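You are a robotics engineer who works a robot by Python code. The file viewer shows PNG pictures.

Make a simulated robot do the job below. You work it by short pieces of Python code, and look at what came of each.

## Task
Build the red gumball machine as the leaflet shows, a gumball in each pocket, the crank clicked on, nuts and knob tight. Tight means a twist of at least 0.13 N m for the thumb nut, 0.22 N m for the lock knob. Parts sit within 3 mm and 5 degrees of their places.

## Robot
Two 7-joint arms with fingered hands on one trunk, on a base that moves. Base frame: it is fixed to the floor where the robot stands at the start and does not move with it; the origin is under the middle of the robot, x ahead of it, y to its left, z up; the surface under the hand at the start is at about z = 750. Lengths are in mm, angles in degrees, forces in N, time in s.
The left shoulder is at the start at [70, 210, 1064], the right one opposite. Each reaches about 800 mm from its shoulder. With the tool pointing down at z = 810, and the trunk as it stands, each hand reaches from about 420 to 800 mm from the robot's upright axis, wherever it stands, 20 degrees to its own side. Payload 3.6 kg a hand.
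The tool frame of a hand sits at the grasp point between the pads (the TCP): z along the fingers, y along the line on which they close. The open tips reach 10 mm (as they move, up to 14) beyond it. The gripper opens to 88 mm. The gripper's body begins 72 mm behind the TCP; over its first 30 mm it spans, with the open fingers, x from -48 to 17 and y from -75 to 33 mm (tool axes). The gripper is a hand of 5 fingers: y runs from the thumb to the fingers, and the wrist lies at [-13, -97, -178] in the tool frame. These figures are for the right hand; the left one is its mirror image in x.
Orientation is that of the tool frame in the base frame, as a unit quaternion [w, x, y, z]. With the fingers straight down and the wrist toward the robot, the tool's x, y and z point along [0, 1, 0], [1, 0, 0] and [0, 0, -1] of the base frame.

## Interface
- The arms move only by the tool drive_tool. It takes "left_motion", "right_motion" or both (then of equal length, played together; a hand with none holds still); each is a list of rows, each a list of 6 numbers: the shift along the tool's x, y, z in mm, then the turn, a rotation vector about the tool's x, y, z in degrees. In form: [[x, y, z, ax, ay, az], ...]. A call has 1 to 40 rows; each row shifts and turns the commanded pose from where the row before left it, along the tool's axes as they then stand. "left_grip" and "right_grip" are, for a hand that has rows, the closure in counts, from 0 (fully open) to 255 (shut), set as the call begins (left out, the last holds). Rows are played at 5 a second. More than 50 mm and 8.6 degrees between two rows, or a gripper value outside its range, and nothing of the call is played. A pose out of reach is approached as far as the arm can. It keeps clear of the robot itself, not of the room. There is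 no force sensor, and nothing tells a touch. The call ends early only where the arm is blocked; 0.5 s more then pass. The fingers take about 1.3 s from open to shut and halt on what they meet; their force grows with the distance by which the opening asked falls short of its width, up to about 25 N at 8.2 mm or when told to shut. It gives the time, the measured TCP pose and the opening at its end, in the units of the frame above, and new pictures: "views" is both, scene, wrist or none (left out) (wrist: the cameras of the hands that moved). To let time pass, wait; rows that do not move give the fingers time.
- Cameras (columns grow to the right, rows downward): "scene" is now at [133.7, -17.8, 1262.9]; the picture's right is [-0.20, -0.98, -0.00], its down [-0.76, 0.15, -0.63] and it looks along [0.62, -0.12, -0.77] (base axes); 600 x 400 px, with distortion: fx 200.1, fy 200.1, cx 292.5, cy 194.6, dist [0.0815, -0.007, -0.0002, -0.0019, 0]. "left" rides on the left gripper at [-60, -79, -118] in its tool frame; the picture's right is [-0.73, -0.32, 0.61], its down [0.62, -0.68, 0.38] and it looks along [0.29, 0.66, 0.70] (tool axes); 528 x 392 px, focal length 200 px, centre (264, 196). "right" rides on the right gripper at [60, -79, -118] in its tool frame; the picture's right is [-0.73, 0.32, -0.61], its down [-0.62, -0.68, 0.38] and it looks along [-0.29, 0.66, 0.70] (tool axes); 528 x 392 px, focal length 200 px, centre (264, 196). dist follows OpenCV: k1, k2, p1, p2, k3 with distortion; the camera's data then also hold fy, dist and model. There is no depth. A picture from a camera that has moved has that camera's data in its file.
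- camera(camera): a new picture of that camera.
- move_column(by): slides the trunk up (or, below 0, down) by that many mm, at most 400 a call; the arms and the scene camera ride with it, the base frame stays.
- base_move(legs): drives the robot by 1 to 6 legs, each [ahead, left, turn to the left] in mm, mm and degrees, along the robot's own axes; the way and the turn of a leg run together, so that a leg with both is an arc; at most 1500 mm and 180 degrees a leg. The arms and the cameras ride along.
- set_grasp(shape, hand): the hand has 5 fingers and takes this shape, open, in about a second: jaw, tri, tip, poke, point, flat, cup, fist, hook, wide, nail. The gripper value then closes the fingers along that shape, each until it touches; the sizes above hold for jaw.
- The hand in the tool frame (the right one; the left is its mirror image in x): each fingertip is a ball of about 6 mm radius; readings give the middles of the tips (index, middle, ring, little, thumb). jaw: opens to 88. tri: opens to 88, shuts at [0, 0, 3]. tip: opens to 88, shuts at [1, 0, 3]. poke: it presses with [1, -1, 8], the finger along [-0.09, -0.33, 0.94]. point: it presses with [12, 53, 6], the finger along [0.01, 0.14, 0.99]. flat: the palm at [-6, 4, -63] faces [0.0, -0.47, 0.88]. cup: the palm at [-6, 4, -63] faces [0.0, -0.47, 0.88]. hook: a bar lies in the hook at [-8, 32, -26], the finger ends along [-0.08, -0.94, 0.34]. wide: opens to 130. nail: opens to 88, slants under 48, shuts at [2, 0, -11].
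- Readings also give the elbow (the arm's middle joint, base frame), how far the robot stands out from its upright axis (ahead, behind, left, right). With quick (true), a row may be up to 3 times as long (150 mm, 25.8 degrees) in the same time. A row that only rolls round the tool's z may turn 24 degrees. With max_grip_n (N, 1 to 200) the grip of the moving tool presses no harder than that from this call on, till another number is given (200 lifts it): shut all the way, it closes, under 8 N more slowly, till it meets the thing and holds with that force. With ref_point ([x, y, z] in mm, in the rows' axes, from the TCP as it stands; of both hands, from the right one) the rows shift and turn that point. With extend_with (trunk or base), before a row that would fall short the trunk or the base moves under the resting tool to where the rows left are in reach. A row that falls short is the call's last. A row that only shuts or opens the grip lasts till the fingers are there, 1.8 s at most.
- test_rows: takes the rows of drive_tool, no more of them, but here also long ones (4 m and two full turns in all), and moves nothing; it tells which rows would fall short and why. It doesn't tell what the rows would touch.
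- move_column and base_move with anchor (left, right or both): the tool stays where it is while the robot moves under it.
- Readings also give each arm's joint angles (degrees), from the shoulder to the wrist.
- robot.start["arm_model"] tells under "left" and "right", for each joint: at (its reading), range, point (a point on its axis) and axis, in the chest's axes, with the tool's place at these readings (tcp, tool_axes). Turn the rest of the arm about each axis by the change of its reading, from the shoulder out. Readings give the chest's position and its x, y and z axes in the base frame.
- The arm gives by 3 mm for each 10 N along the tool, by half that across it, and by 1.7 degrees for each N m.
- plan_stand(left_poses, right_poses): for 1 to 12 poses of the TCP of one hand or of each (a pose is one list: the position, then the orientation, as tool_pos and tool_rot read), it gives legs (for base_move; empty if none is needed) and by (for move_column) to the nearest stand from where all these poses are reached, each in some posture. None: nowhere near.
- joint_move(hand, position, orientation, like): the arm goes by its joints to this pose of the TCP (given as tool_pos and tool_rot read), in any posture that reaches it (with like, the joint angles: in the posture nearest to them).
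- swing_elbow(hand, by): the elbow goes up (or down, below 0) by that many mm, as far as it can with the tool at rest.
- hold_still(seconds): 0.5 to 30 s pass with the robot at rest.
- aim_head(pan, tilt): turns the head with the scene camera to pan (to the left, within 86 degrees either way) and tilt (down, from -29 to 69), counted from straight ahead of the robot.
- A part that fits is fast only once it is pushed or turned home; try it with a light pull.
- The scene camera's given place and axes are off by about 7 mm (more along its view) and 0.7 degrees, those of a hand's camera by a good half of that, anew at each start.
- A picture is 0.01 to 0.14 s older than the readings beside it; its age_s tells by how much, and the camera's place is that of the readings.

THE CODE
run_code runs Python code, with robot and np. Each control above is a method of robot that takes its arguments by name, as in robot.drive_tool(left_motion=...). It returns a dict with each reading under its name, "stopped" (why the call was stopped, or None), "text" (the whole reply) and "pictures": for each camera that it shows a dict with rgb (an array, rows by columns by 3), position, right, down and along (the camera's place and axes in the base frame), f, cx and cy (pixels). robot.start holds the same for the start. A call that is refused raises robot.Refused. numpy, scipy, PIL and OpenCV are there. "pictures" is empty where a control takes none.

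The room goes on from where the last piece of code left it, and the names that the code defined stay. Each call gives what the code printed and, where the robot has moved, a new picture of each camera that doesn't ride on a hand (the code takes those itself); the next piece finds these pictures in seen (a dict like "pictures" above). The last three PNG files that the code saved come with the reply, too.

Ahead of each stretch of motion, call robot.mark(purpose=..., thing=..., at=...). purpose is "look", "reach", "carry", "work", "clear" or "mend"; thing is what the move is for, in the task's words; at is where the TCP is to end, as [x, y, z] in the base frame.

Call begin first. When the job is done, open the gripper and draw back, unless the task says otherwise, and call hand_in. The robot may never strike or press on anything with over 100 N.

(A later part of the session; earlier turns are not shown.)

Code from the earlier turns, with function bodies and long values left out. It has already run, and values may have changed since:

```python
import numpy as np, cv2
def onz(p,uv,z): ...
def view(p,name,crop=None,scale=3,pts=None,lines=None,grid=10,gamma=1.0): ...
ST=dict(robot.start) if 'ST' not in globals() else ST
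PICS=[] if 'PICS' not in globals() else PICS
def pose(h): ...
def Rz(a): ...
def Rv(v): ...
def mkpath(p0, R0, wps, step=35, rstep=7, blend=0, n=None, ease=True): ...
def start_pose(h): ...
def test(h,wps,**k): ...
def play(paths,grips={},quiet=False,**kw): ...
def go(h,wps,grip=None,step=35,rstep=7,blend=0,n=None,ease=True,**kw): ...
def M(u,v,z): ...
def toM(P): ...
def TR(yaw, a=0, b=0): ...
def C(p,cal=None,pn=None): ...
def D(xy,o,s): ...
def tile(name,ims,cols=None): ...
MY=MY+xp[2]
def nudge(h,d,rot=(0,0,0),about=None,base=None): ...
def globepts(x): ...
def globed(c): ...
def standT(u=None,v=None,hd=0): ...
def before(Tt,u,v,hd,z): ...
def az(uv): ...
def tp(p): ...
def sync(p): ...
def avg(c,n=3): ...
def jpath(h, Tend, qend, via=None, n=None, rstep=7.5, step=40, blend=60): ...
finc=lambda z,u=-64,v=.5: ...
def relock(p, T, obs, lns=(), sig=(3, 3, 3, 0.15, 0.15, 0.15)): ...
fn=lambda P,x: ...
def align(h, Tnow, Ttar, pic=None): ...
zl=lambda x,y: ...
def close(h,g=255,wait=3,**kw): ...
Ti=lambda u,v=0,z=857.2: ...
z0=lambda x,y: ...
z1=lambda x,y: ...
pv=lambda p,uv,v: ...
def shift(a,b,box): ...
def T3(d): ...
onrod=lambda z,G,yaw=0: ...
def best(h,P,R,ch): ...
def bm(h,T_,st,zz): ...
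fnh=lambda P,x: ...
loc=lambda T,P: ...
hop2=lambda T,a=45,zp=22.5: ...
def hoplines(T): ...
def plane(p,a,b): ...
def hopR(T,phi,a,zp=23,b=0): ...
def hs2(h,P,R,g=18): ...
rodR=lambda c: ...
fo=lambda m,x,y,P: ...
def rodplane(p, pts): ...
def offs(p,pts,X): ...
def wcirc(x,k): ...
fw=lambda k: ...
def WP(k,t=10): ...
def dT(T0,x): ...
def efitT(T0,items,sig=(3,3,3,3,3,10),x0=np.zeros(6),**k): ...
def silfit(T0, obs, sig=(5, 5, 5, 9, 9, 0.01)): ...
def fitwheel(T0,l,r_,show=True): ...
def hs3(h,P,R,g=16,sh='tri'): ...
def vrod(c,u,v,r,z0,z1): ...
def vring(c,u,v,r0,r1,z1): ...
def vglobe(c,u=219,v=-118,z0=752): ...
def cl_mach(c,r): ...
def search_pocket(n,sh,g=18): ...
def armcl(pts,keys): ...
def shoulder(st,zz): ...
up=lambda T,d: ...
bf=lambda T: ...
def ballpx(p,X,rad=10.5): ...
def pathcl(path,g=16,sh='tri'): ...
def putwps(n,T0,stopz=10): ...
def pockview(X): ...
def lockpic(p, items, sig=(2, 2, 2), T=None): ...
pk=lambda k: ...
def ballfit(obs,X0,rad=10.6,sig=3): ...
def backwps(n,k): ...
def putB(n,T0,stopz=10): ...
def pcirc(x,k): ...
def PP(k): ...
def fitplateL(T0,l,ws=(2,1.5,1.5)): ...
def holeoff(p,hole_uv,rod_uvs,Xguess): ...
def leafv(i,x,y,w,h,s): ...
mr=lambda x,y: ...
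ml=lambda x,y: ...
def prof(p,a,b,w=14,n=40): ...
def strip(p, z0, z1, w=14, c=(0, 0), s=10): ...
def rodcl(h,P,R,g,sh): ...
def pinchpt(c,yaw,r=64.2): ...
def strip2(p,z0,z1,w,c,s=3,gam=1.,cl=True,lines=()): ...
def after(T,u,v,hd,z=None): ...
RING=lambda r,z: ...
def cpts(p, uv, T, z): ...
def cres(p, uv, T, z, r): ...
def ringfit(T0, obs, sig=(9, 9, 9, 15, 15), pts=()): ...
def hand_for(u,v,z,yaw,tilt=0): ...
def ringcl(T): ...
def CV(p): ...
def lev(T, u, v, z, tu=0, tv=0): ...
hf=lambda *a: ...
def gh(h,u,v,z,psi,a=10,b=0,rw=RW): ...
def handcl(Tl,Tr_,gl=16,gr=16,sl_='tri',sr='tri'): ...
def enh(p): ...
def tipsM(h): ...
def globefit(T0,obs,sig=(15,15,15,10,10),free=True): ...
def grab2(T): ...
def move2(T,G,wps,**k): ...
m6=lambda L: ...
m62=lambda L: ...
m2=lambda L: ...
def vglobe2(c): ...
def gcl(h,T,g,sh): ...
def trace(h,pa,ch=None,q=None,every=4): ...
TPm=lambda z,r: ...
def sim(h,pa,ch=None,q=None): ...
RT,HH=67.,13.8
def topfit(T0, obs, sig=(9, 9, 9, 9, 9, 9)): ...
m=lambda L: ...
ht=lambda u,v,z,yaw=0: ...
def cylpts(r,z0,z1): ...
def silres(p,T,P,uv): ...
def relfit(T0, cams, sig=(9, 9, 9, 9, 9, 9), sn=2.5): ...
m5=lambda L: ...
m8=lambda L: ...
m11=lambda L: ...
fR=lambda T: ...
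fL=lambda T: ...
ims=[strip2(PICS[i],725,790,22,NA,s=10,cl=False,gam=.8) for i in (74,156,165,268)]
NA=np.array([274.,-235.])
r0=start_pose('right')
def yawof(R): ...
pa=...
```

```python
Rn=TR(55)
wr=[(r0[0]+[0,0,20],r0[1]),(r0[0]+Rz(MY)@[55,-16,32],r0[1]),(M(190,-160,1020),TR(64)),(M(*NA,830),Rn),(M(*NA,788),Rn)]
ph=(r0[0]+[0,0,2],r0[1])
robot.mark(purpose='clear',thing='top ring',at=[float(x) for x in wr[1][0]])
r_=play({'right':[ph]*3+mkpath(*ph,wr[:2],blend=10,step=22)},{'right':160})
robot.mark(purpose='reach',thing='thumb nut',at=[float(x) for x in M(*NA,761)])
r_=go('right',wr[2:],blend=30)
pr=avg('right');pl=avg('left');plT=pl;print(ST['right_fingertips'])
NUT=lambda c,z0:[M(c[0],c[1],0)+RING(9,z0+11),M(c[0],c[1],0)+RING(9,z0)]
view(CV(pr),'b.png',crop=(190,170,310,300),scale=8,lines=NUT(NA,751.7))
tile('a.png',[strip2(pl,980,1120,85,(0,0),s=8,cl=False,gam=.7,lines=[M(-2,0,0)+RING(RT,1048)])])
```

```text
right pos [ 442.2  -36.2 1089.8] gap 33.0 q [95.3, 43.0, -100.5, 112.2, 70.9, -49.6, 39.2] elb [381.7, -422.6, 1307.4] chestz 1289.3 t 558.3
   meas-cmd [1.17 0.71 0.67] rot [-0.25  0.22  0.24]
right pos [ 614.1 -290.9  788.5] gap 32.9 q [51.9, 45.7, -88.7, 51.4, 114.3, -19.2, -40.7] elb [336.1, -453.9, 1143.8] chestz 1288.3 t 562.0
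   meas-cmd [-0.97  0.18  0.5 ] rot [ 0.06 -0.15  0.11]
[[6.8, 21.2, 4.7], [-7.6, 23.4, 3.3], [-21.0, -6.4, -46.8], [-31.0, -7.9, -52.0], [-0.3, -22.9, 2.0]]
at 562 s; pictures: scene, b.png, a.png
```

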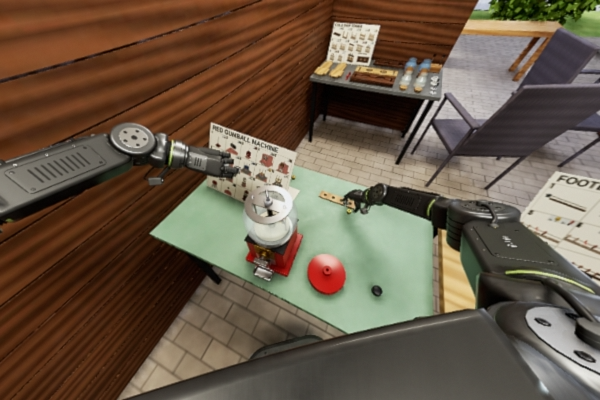

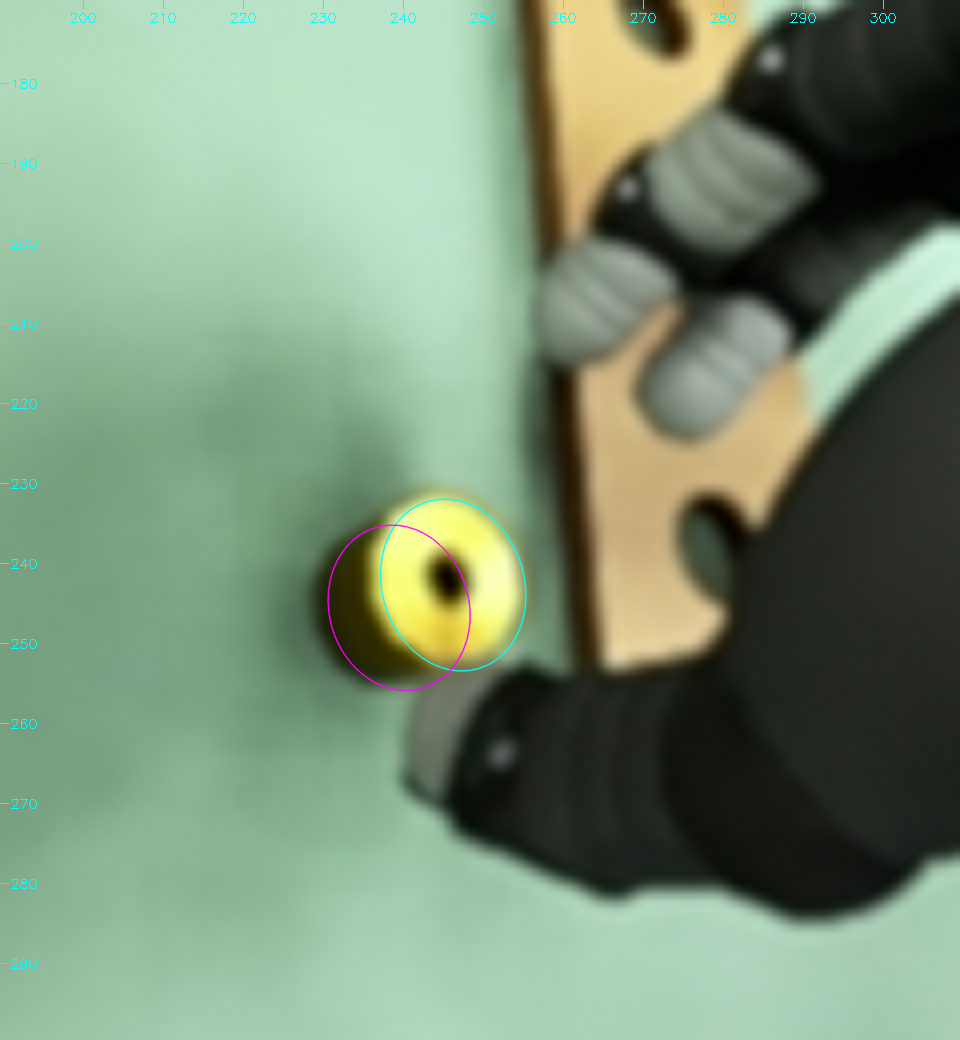

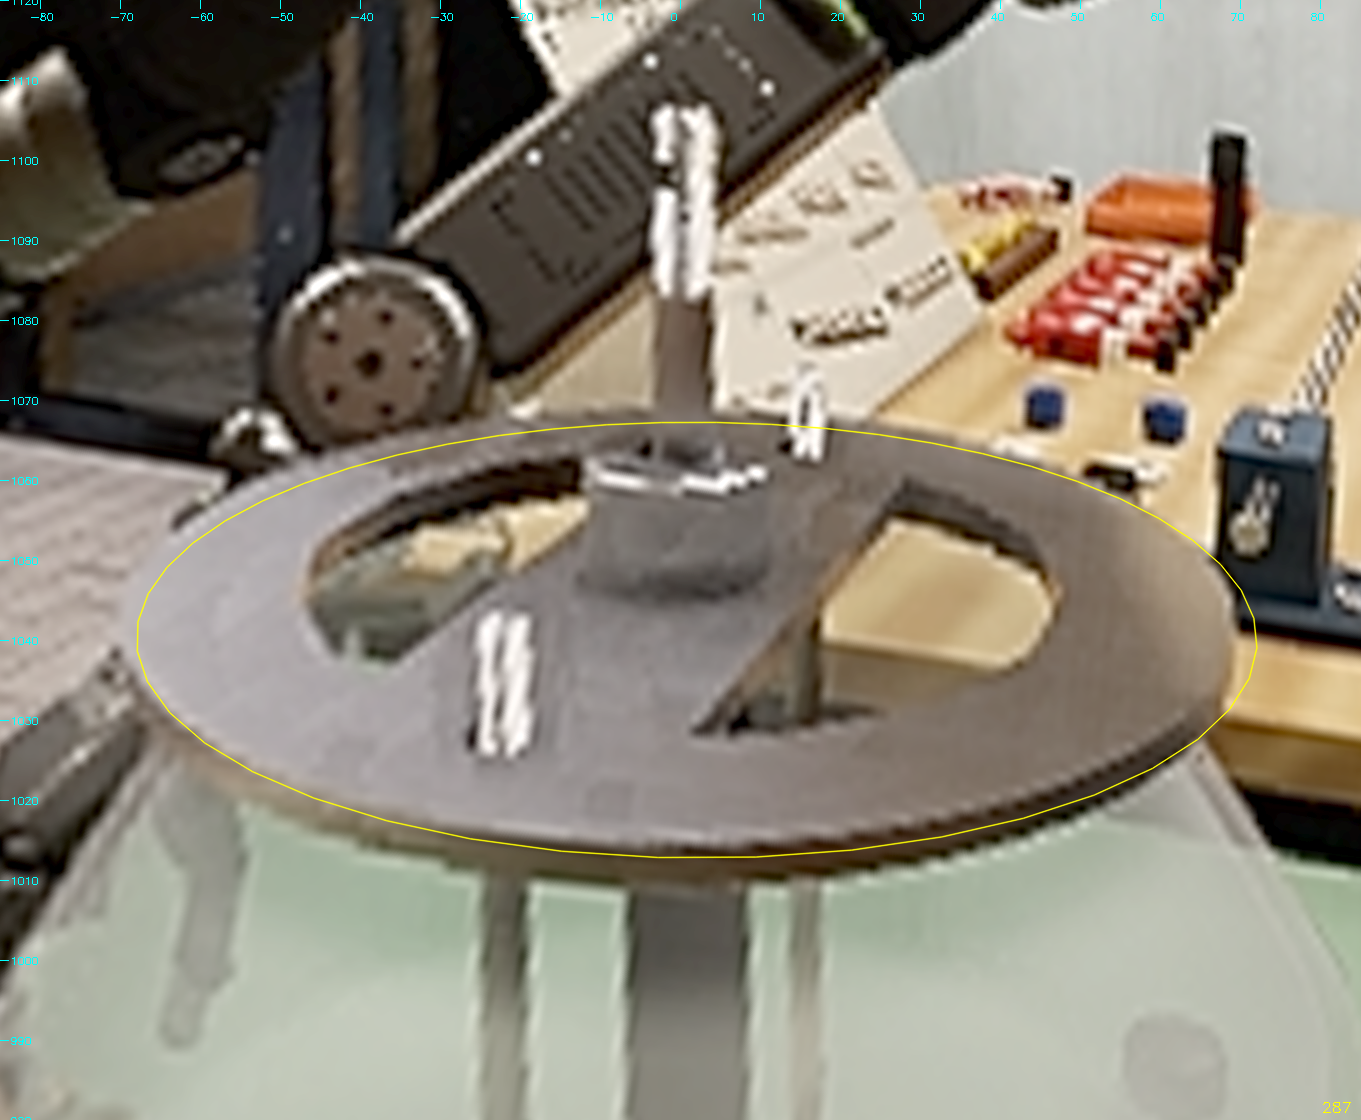

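```python
m=lambda L:np.array([D(q,(190,170),8) for q in L])
nut=onz(C(pr),m([(447,577)]),762.7)[0];print(toM(nut),toM(onz(C(pr),m([(530,300),(570,660)]),751.7)))
cen=nut.copy();cen[2]=758.3
R0=start_pose('right')[1]
tgt=cen-R0@np.array([0,-1.2,3.2])
P=start_pose('right')[0]+tgt-pose('right')[0]
r_=go('right',[(P,R0)],n=6,grip=176)
t=tipsM('right');print(t.round(1),((t[0]+t[1])/4+t[2]/2).round(1))
pr=avg('right');view(CV(pr),'b.png',crop=(200,170,320,300),scale=8,lines=NUT(toM(nut),751.7))
```

```text
[ 273.11 -234.39  762.7 ] [[ 297.9  -196.79  751.7 ]
 [ 296.13 -241.86  751.7 ]]
right pos [ 614.6 -291.4  763.2] gap 28.6 q [47.0, 40.6, -81.0, 42.3, 118.3, -21.5, -51.3] elb [327.7, -431.0, 1121.5] chestz 1288.3 t 564.3
   meas-cmd [-1.33 -0.66  1.25] rot [ 0.17 -0.19  0.11]
[[ 278.7 -215.3  760. ]
 [ 291.9 -223.4  760.2]
 [ 262.4 -251.5  761.5]] [ 273.8 -235.4  760.8]
at 564 s; pictures: scene, b.png
```

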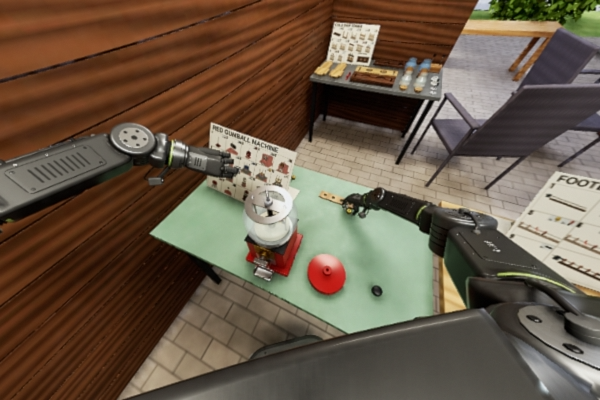

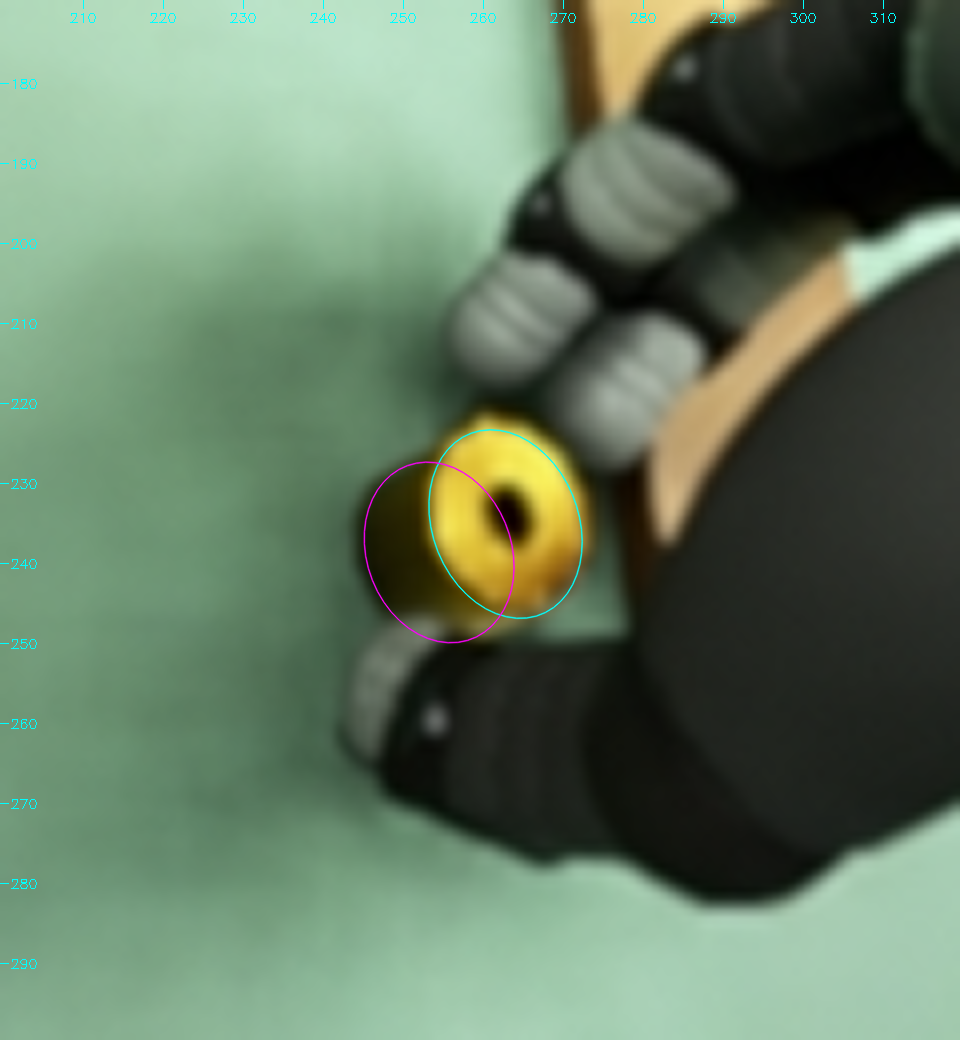

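```python
P,R=nudge('right',(-.5,.3,-2))
r_=play({'right':[start_pose('right'),(P,R),(P,R),(P,R),(P,R)]},{'right':255},max_grip_n=8)
print(ST['right_fingertips'],tipsM('right').round(1))
pr0=avg('right')
robot.mark(purpose='carry',thing='thumb nut',at=[float(x) for x in M(0,-49,1070)])
r_=go('right',[nudge('right',(0,0,25))],n=4)
pr=avg('right');print(ST['right_fingertips'])
tile('a.png',[view(CV(p),'x.png',crop=(225,190,305,280),scale=10) for p in(pr0,pr)])
```

```text
right pos [ 613.5 -289.8  762.3] gap 13.4 q [46.9, 40.2, -80.8, 41.8, 118.3, -21.5, -51.5] elb [331.7, -434.2, 1119.4] chestz 1288.3 t 566.6
   meas-cmd [-2.    0.55  2.35] rot [ 0.06 -0.15  0.11]
[[6.7, 9.3, 2.4], [-7.4, 9.8, 2.1], [-21.2, -5.8, -52.7], [-30.9, -5.2, -58.2], [-0.1, -12.8, 2.0]] [[ 272.  -222.6  759.9]
 [ 283.9 -230.2  760.2]
 [ 265.  -244.6  760.3]]
right pos [ 614.4 -288.9  786.5] gap 12.9 q [52.4, 45.3, -90.3, 50.8, 116.6, -18.6, -42.1] elb [337.2, -450.9, 1142.1] chestz 1289.6 t 567.9
   meas-cmd [-1.1   1.45  1.55] rot [ 0.02 -0.26  0.11]
[[6.7, 9.3, 2.4], [-8.6, 11.5, 3.3], [-21.8, -4.4, -54.8], [-31.5, -4.4, -58.8], [-0.1, -12.8, 2.0]]
at 568 s; pictures: scene, x.png, a.png
```

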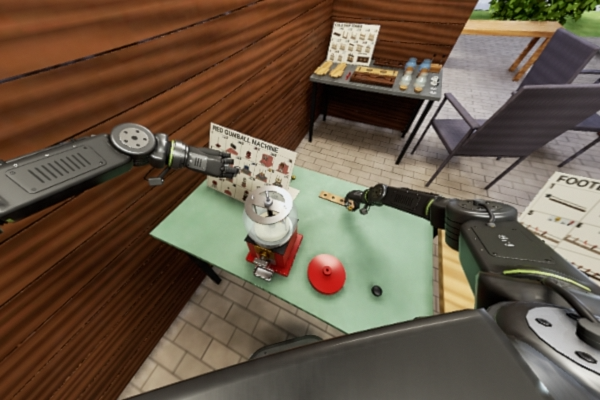

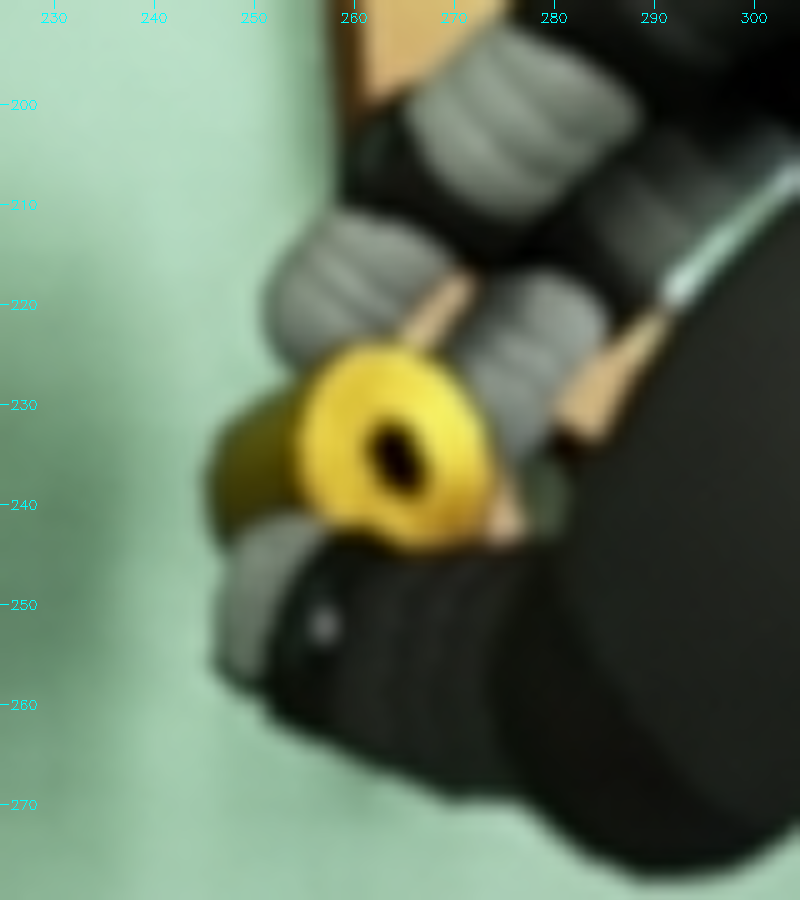

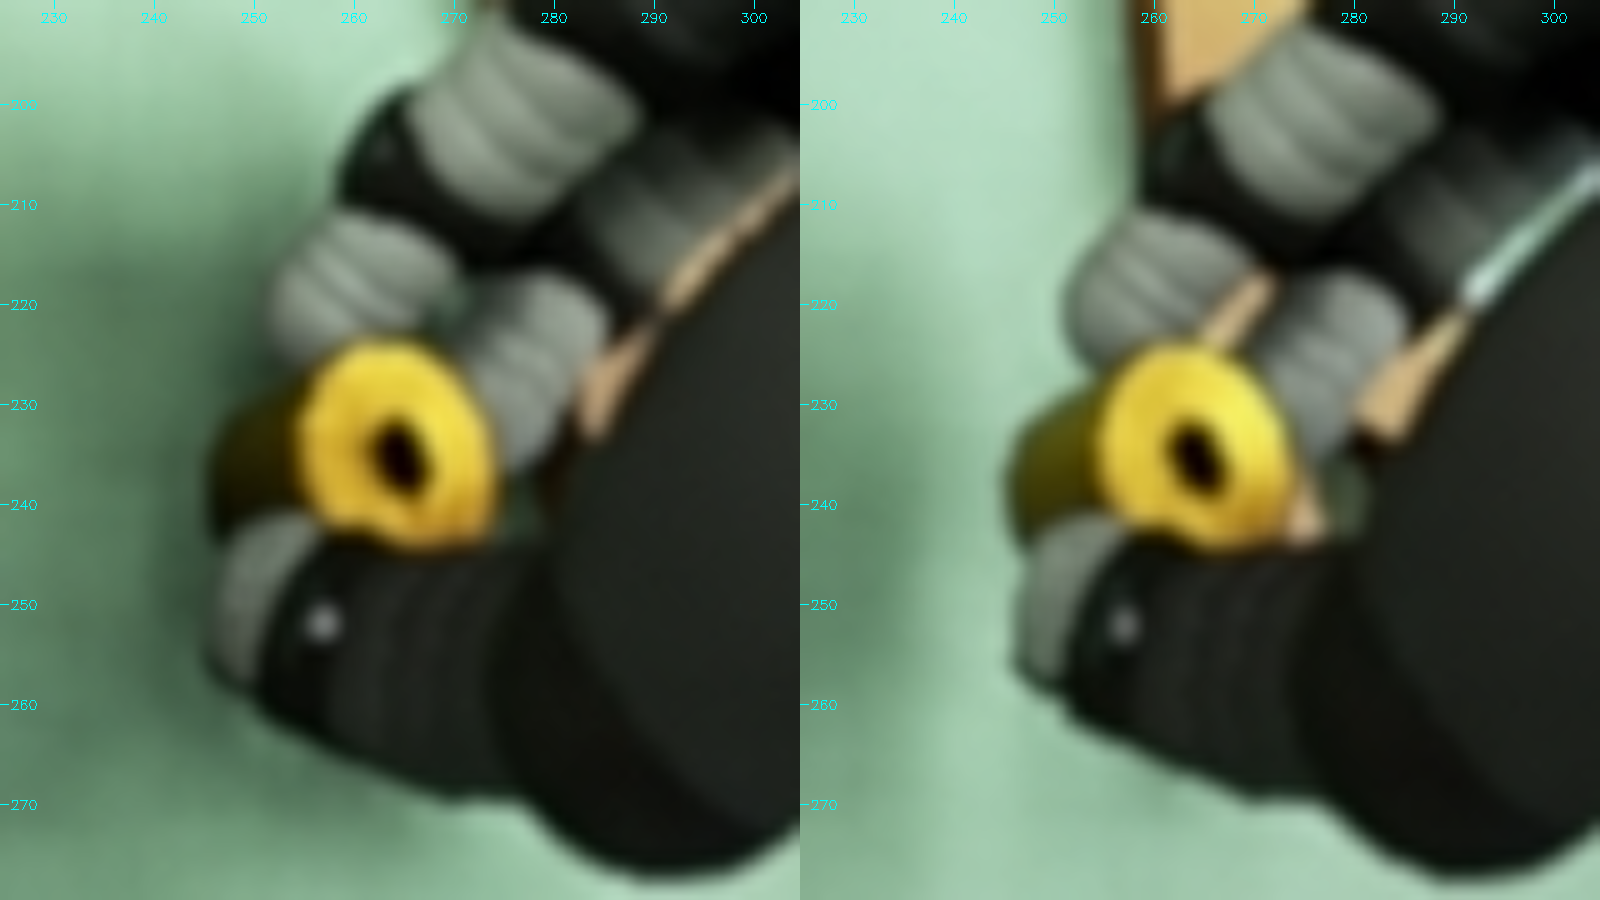

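```python
def intool(p,uv,h,z):
    T=tp(p);return cpts(p,[uv],T,z)[0]
nl=intool(pr,(263.9,235.2),'right',-1);print(nl)
NUTL=np.array([nl[0],nl[1],10.])    # foot of the bore in the tool frame
Rn=TR(95);rodR=M(-1,-48.5,1061.7)
Pe=rodR+[0,0,5]-Rn@NUTL
w=[(M(270,-232,860),TR(55)),(M(150,-140,1095),TR(80)),(Pe+[0,0,22]+Rz(MY)@[15,-12,0],Rn),(Pe,Rn)]
pa=mkpath(*start_pose('right'),w,blend=25)
print(len(pa),test('right',w).split('\n')[0],sim('right',pa)[:3],[min(float(v[0]) for v in rodcl('right',*T,12,'tri').values()) for T in pa[-6:]])
r_=play({'right':pa})
pr=avg('right');pl=avg('left');print(ST['right_fingertips'])
tile('a.png',[strip(p,1030,1100,25,c=(0,-49),s=12) for p in(pr,pl)])
view(CV(pr),'b.png',crop=(215,190,305,280),scale=10,gamma=.8)
```

```text
[-0.75 -1.47 -1.  ]
18 every row is in reach (23, np.float64(0.3), 12) [111.3, 79.8, 50.4, 26.6, 13.0, 8.0]
right pos [ 376.5  -55.3 1080.1] gap 13.4 q [96.6, 47.1, -103.9, 121.7, 78.6, -43.6, 16.7] elb [374.8, -445.0, 1307.6] chestz 1289.7 t 573.0
   meas-cmd [-2.17  0.13  3.4 ] rot [ 0.23 -0.01  0.03]
[[7.0, 7.8, 3.1], [-8.6, 11.5, 3.3], [-21.8, -4.4, -54.8], [-31.5, -4.4, -58.8], [-0.1, -12.8, 2.0]]
right right of the strip = [ 0.83 -0.56  0.  ] x=0 at px 300
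left right of the strip = [-0.95 -0.31  0.  ] x=0 at px 300
at 573 s; pictures: scene, a.png, b.png
```

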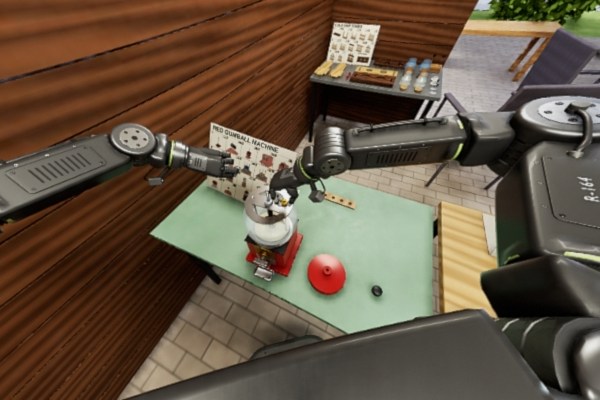

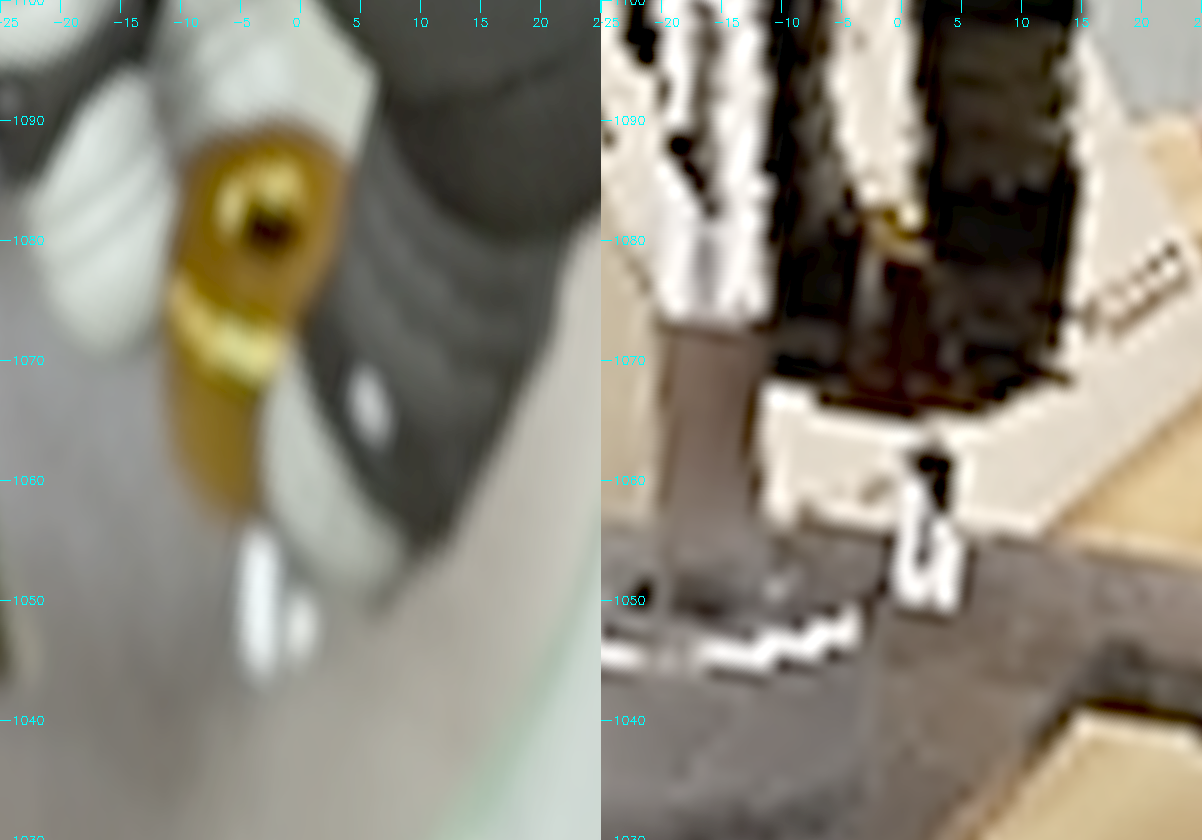

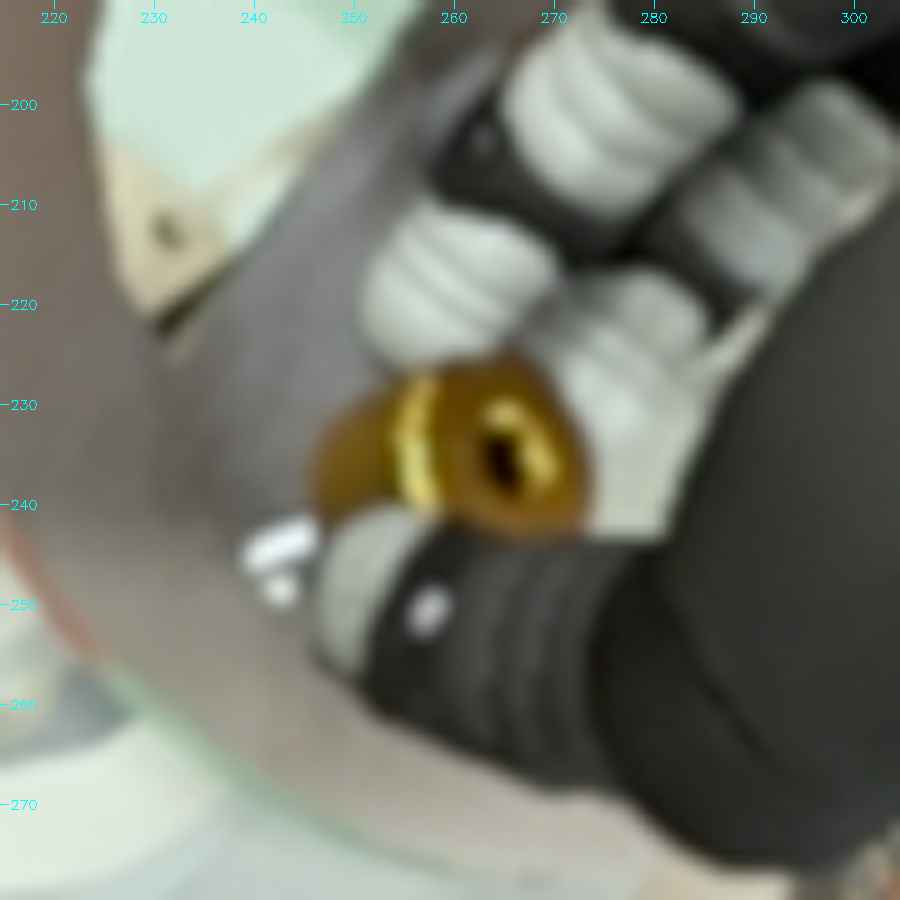

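```python
b0=start_pose('right')
w=[nudge('right',(-.4,-1.6,-2),base=b0)+(1,),nudge('right',(-.4,-1.6,-8),base=b0)+(3,)]
r_=go('right',w,ease=False)
pr=avg('right');pl=avg('left');print(ST['right_fingertips'])
tile('a.png',[strip(p,1030,1100,25,c=(0,-49),s=12) for p in(pr,pl)])
view(CV(pr),'b.png',crop=(215,190,305,280),scale=10,gamma=.8)
```

```text
right pos [ 376.2  -58.  1072.3] gap 11.9 q [96.5, 47.0, -105.7, 121.6, 77.3, -42.1, 17.2] elb [378.8, -442.9, 1309.4] chestz 1291.6 t 574.5
   meas-cmd [-1.78 -1.07  3.6 ] rot [ 0.23 -0.01  0.03]
[[7.7, 8.9, 2.7], [-7.3, 10.6, 3.0], [-21.8, -4.4, -54.8], [-31.5, -4.4, -58.8], [1.4, -13.8, 1.3]]
right right of the strip = [ 0.84 -0.54  0.  ] x=0 at px 300
left right of the strip = [-0.95 -0.31  0.  ] x=0 at px 300
at 575 s; pictures: scene, a.png, b.png
```

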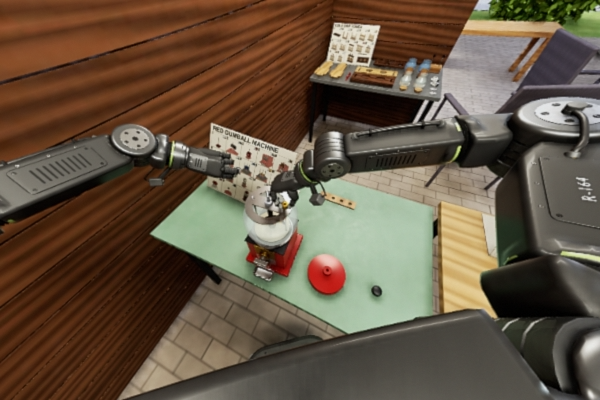

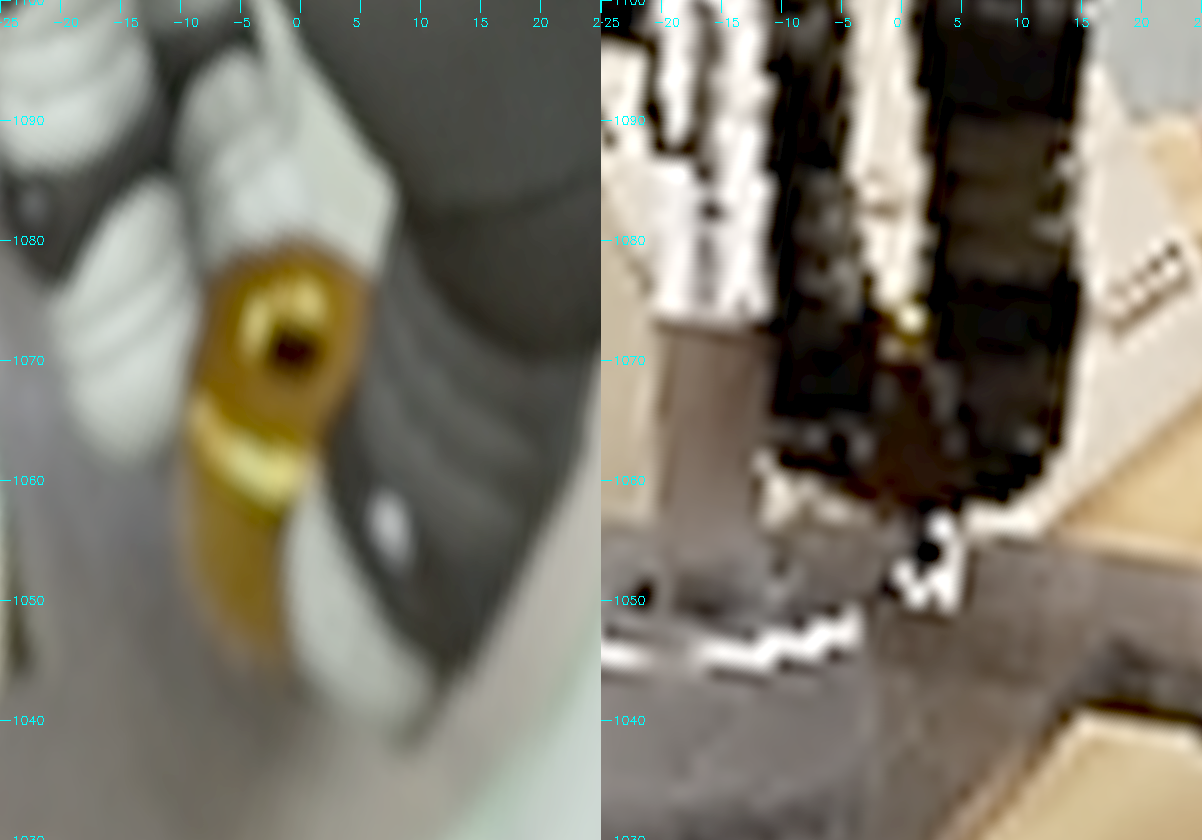

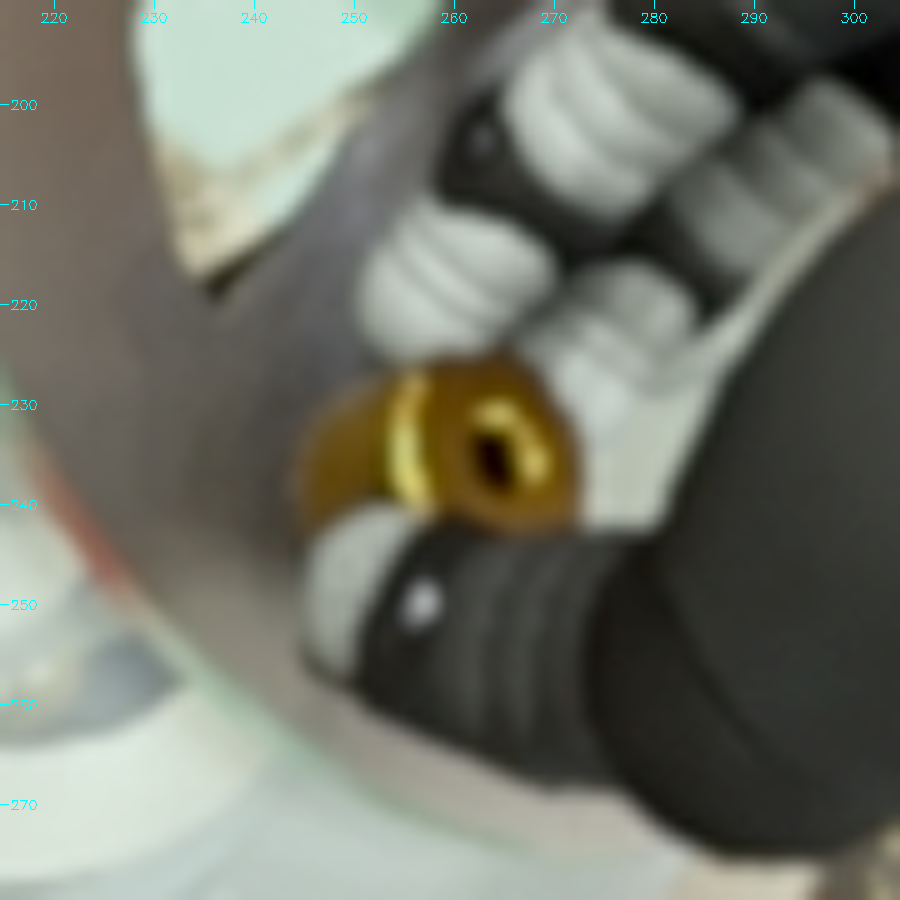

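```python
prA,plA=pr,pl
r_=go('right',[nudge('right',(-.5,0,-3))],n=2,ease=False)
pr=avg('right');pl=avg('left');print(ST['right_fingertips'])
tile('a.png',[strip(p,1035,1090,22,c=(0,-49),s=12) for p in(plA,pl,pr)])
```

```text
right pos [ 376.7  -55.8 1068.3] gap 12.0 q [96.0, 46.8, -105.8, 121.5, 76.6, -41.9, 17.5] elb [376.0, -442.2, 1308.0] chestz 1291.6 t 575.5
   meas-cmd [-0.79  1.04  2.6 ] rot [ 0.23 -0.01  0.03]
[[7.7, 8.9, 2.7], [-7.3, 10.6, 3.0], [-21.8, -4.4, -54.8], [-31.5, -4.4, -58.8], [1.4, -13.8, 1.3]]
left right of the strip = [-0.95 -0.31  0.  ] x=0 at px 264
left right of the strip = [-0.95 -0.31  0.  ] x=0 at px 264
right right of the strip = [ 0.83 -0.56  0.  ] x=0 at px 264
at 576 s; pictures: scene, a.png
```

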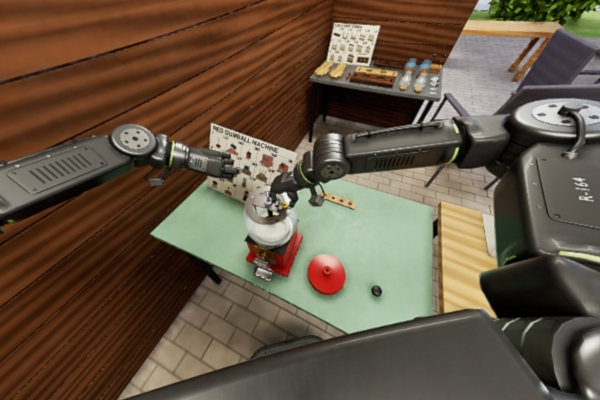

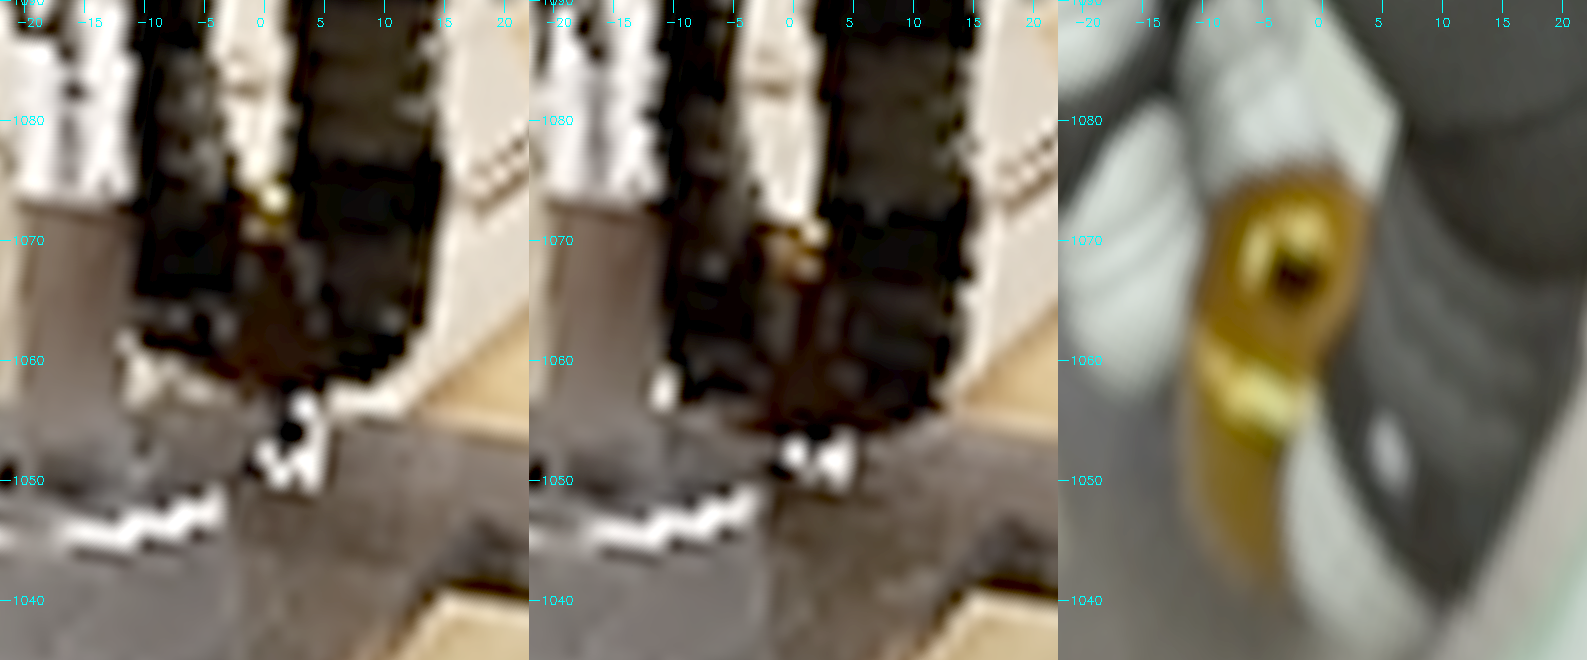

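```python
prA,plA=pr,pl
r_=go('right',[nudge('right',(0,0,-3.5))],n=2,ease=False)
pr=avg('right');pl=avg('left');print(ST['right_fingertips'])
tile('a.png',[strip(p,1035,1090,22,c=(0,-49),s=12) for p in(plA,pl,pr)])
tile('b.png',[view(CV(p),'x.png',crop=(215,190,305,280),scale=9,gamma=.8) for p in(prA,pr)])
```

```text
right pos [ 376.5  -56.1 1065.3] gap 12.2 q [95.6, 46.8, -105.9, 121.3, 76.1, -41.6, 17.5] elb [380.1, -439.7, 1308.7] chestz 1291.2 t 576.5
   meas-cmd [-0.99  0.74  3.1 ] rot [ 0.46 -0.02  0.03]
[[7.9, 8.3, 3.1], [-7.3, 10.6, 3.0], [-21.8, -4.4, -54.8], [-31.5, -4.4, -58.8], [1.4, -13.8, 1.3]]
left right of the strip = [-0.95 -0.31  0.  ] x=0 at px 264
left right of the strip = [-0.95 -0.31  0.  ] x=0 at px 264
right right of the strip = [ 0.83 -0.55  0.  ] x=0 at px 264
at 577 s; pictures: scene, a.png, x.png, b.png
```

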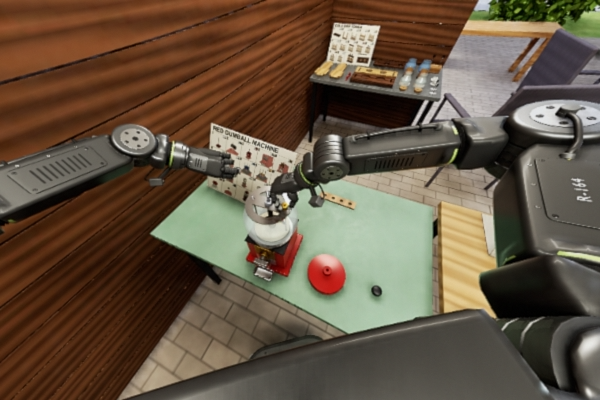

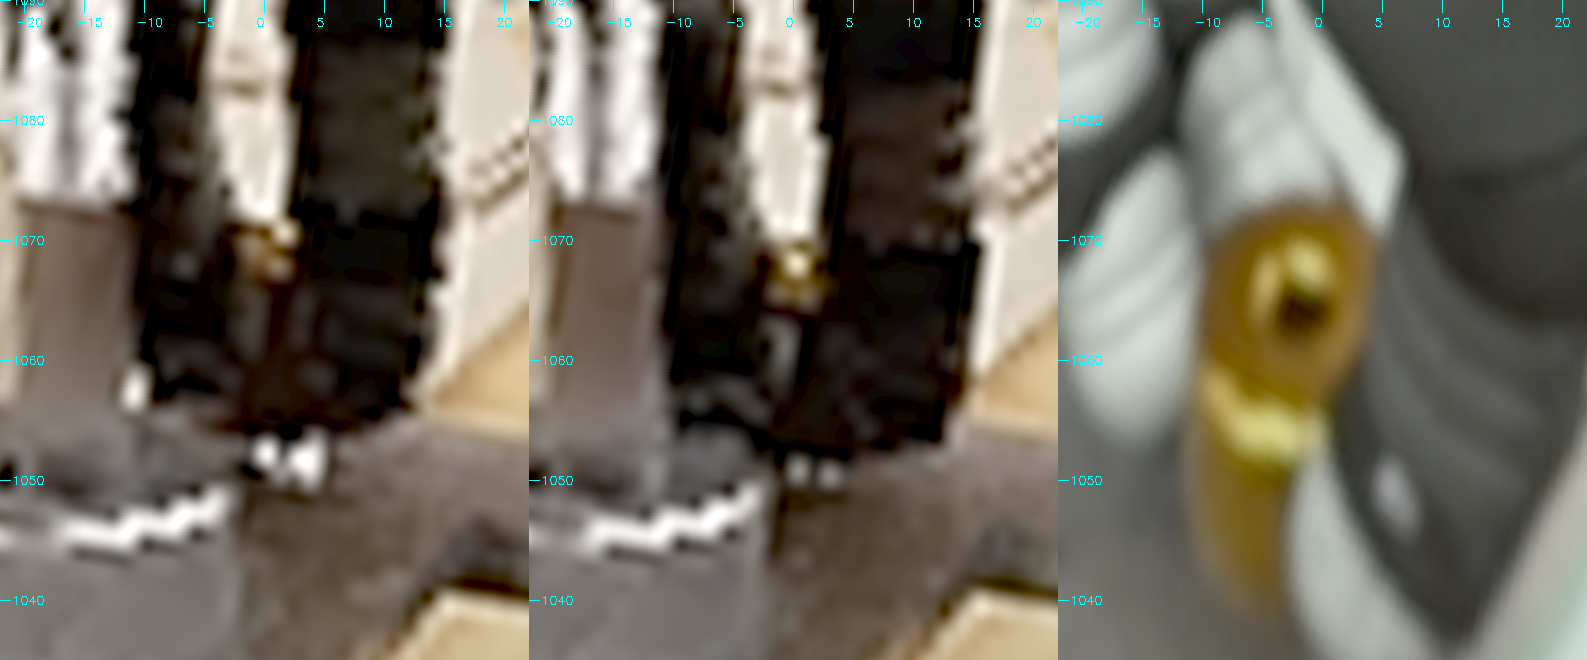

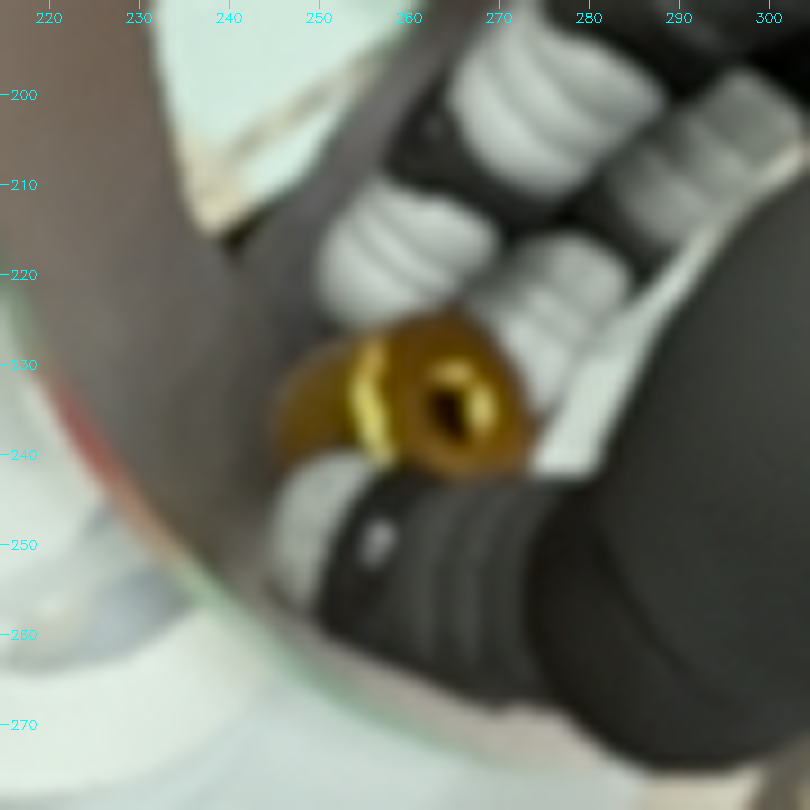

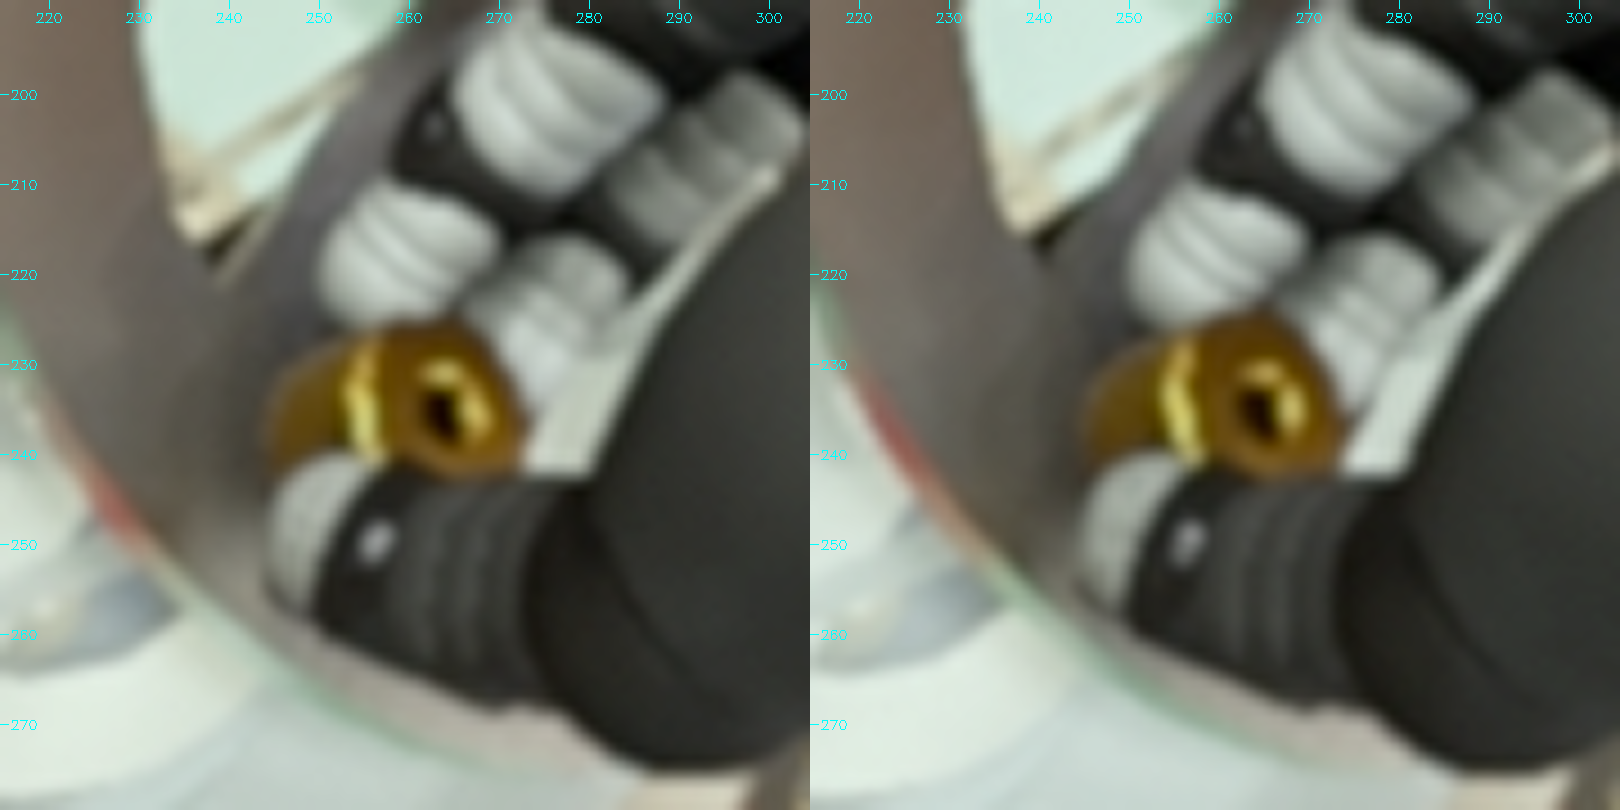

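```python
def stroke_path(h,deg,dz=0,axis=(0,-1.5,0),per=19,base=None):
    # turn about the vertical through the given tool point; deg>0 is clockwise seen from above
    p,R=base or start_pose(h);o=p+R@np.array(axis,float);n=int(np.ceil(abs(deg)/per));out=[]
    for k in range(1,n+1):
        Q=Rv(R[:,2]*deg*k/n);out.append((o+Q@(p-o)+[0,0,dz*k/n],Q@R))
    return out
pa=stroke_path('right',135,dz=-.5,axis=(.3,-1.8,0))
print(test('right',pa).split('\n')[0],sim('right',pa)[:3],[handcl(pose('left'),T,15,12) for T in pa],[float(rodcl('right',*T,12,'tri')['rod'][0]) for T in pa])
robot.mark(purpose='work',thing='thumb nut',at=[float(x) for x in pa[-1][0]])
try:
    r_=play({'right':pa},max_grip_n=12)
except robot.Refused as e:
    print('refused',e)
pr=avg('right');pl=avg('left');print(ST['right_fingertips'],yawof(pose('right')[1]))
tile('a.png',[strip(p,1035,1090,22,c=(0,-49),s=12) for p in(plA,pl,pr)])
view(CV(pr),'b.png',crop=(215,190,305,280),scale=9,gamma=.8)
```

```text
every row is in reach (3, np.float64(0.2), 29) [111.8, 111.2, 112.9, 117.0, 106.1, 78.2, 53.0, 36.1] [11.2, 10.9, 15.1, 22.0, 29.9, 36.4, 31.5, 21.7]
right pos [ 377.6  -58.  1063.7] gap 11.9 q [122.3, -1.2, -132.2, 105.7, 104.2, -80.0, 161.9] elb [327.0, -211.4, 1439.1] chestz 1290.0 t 578.8
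   meas-cmd [-0.33  2.18  2.  ] rot [ 0.12 -0.32  0.02]
[[6.3, 8.8, 3.2], [-7.3, 10.6, 3.0], [-21.8, -4.4, -54.8], [-31.5, -4.4, -58.8], [0.5, -12.7, 1.6]] -40.06713348875196
left right of the strip = [-0.95 -0.31  0.  ] x=0 at px 264
left right of the strip = [-0.95 -0.31  0.  ] x=0 at px 264
right right of the strip = [-0.97 -0.26  0.  ] x=0 at px 264
at 579 s; pictures: scene, a.png, b.png
```

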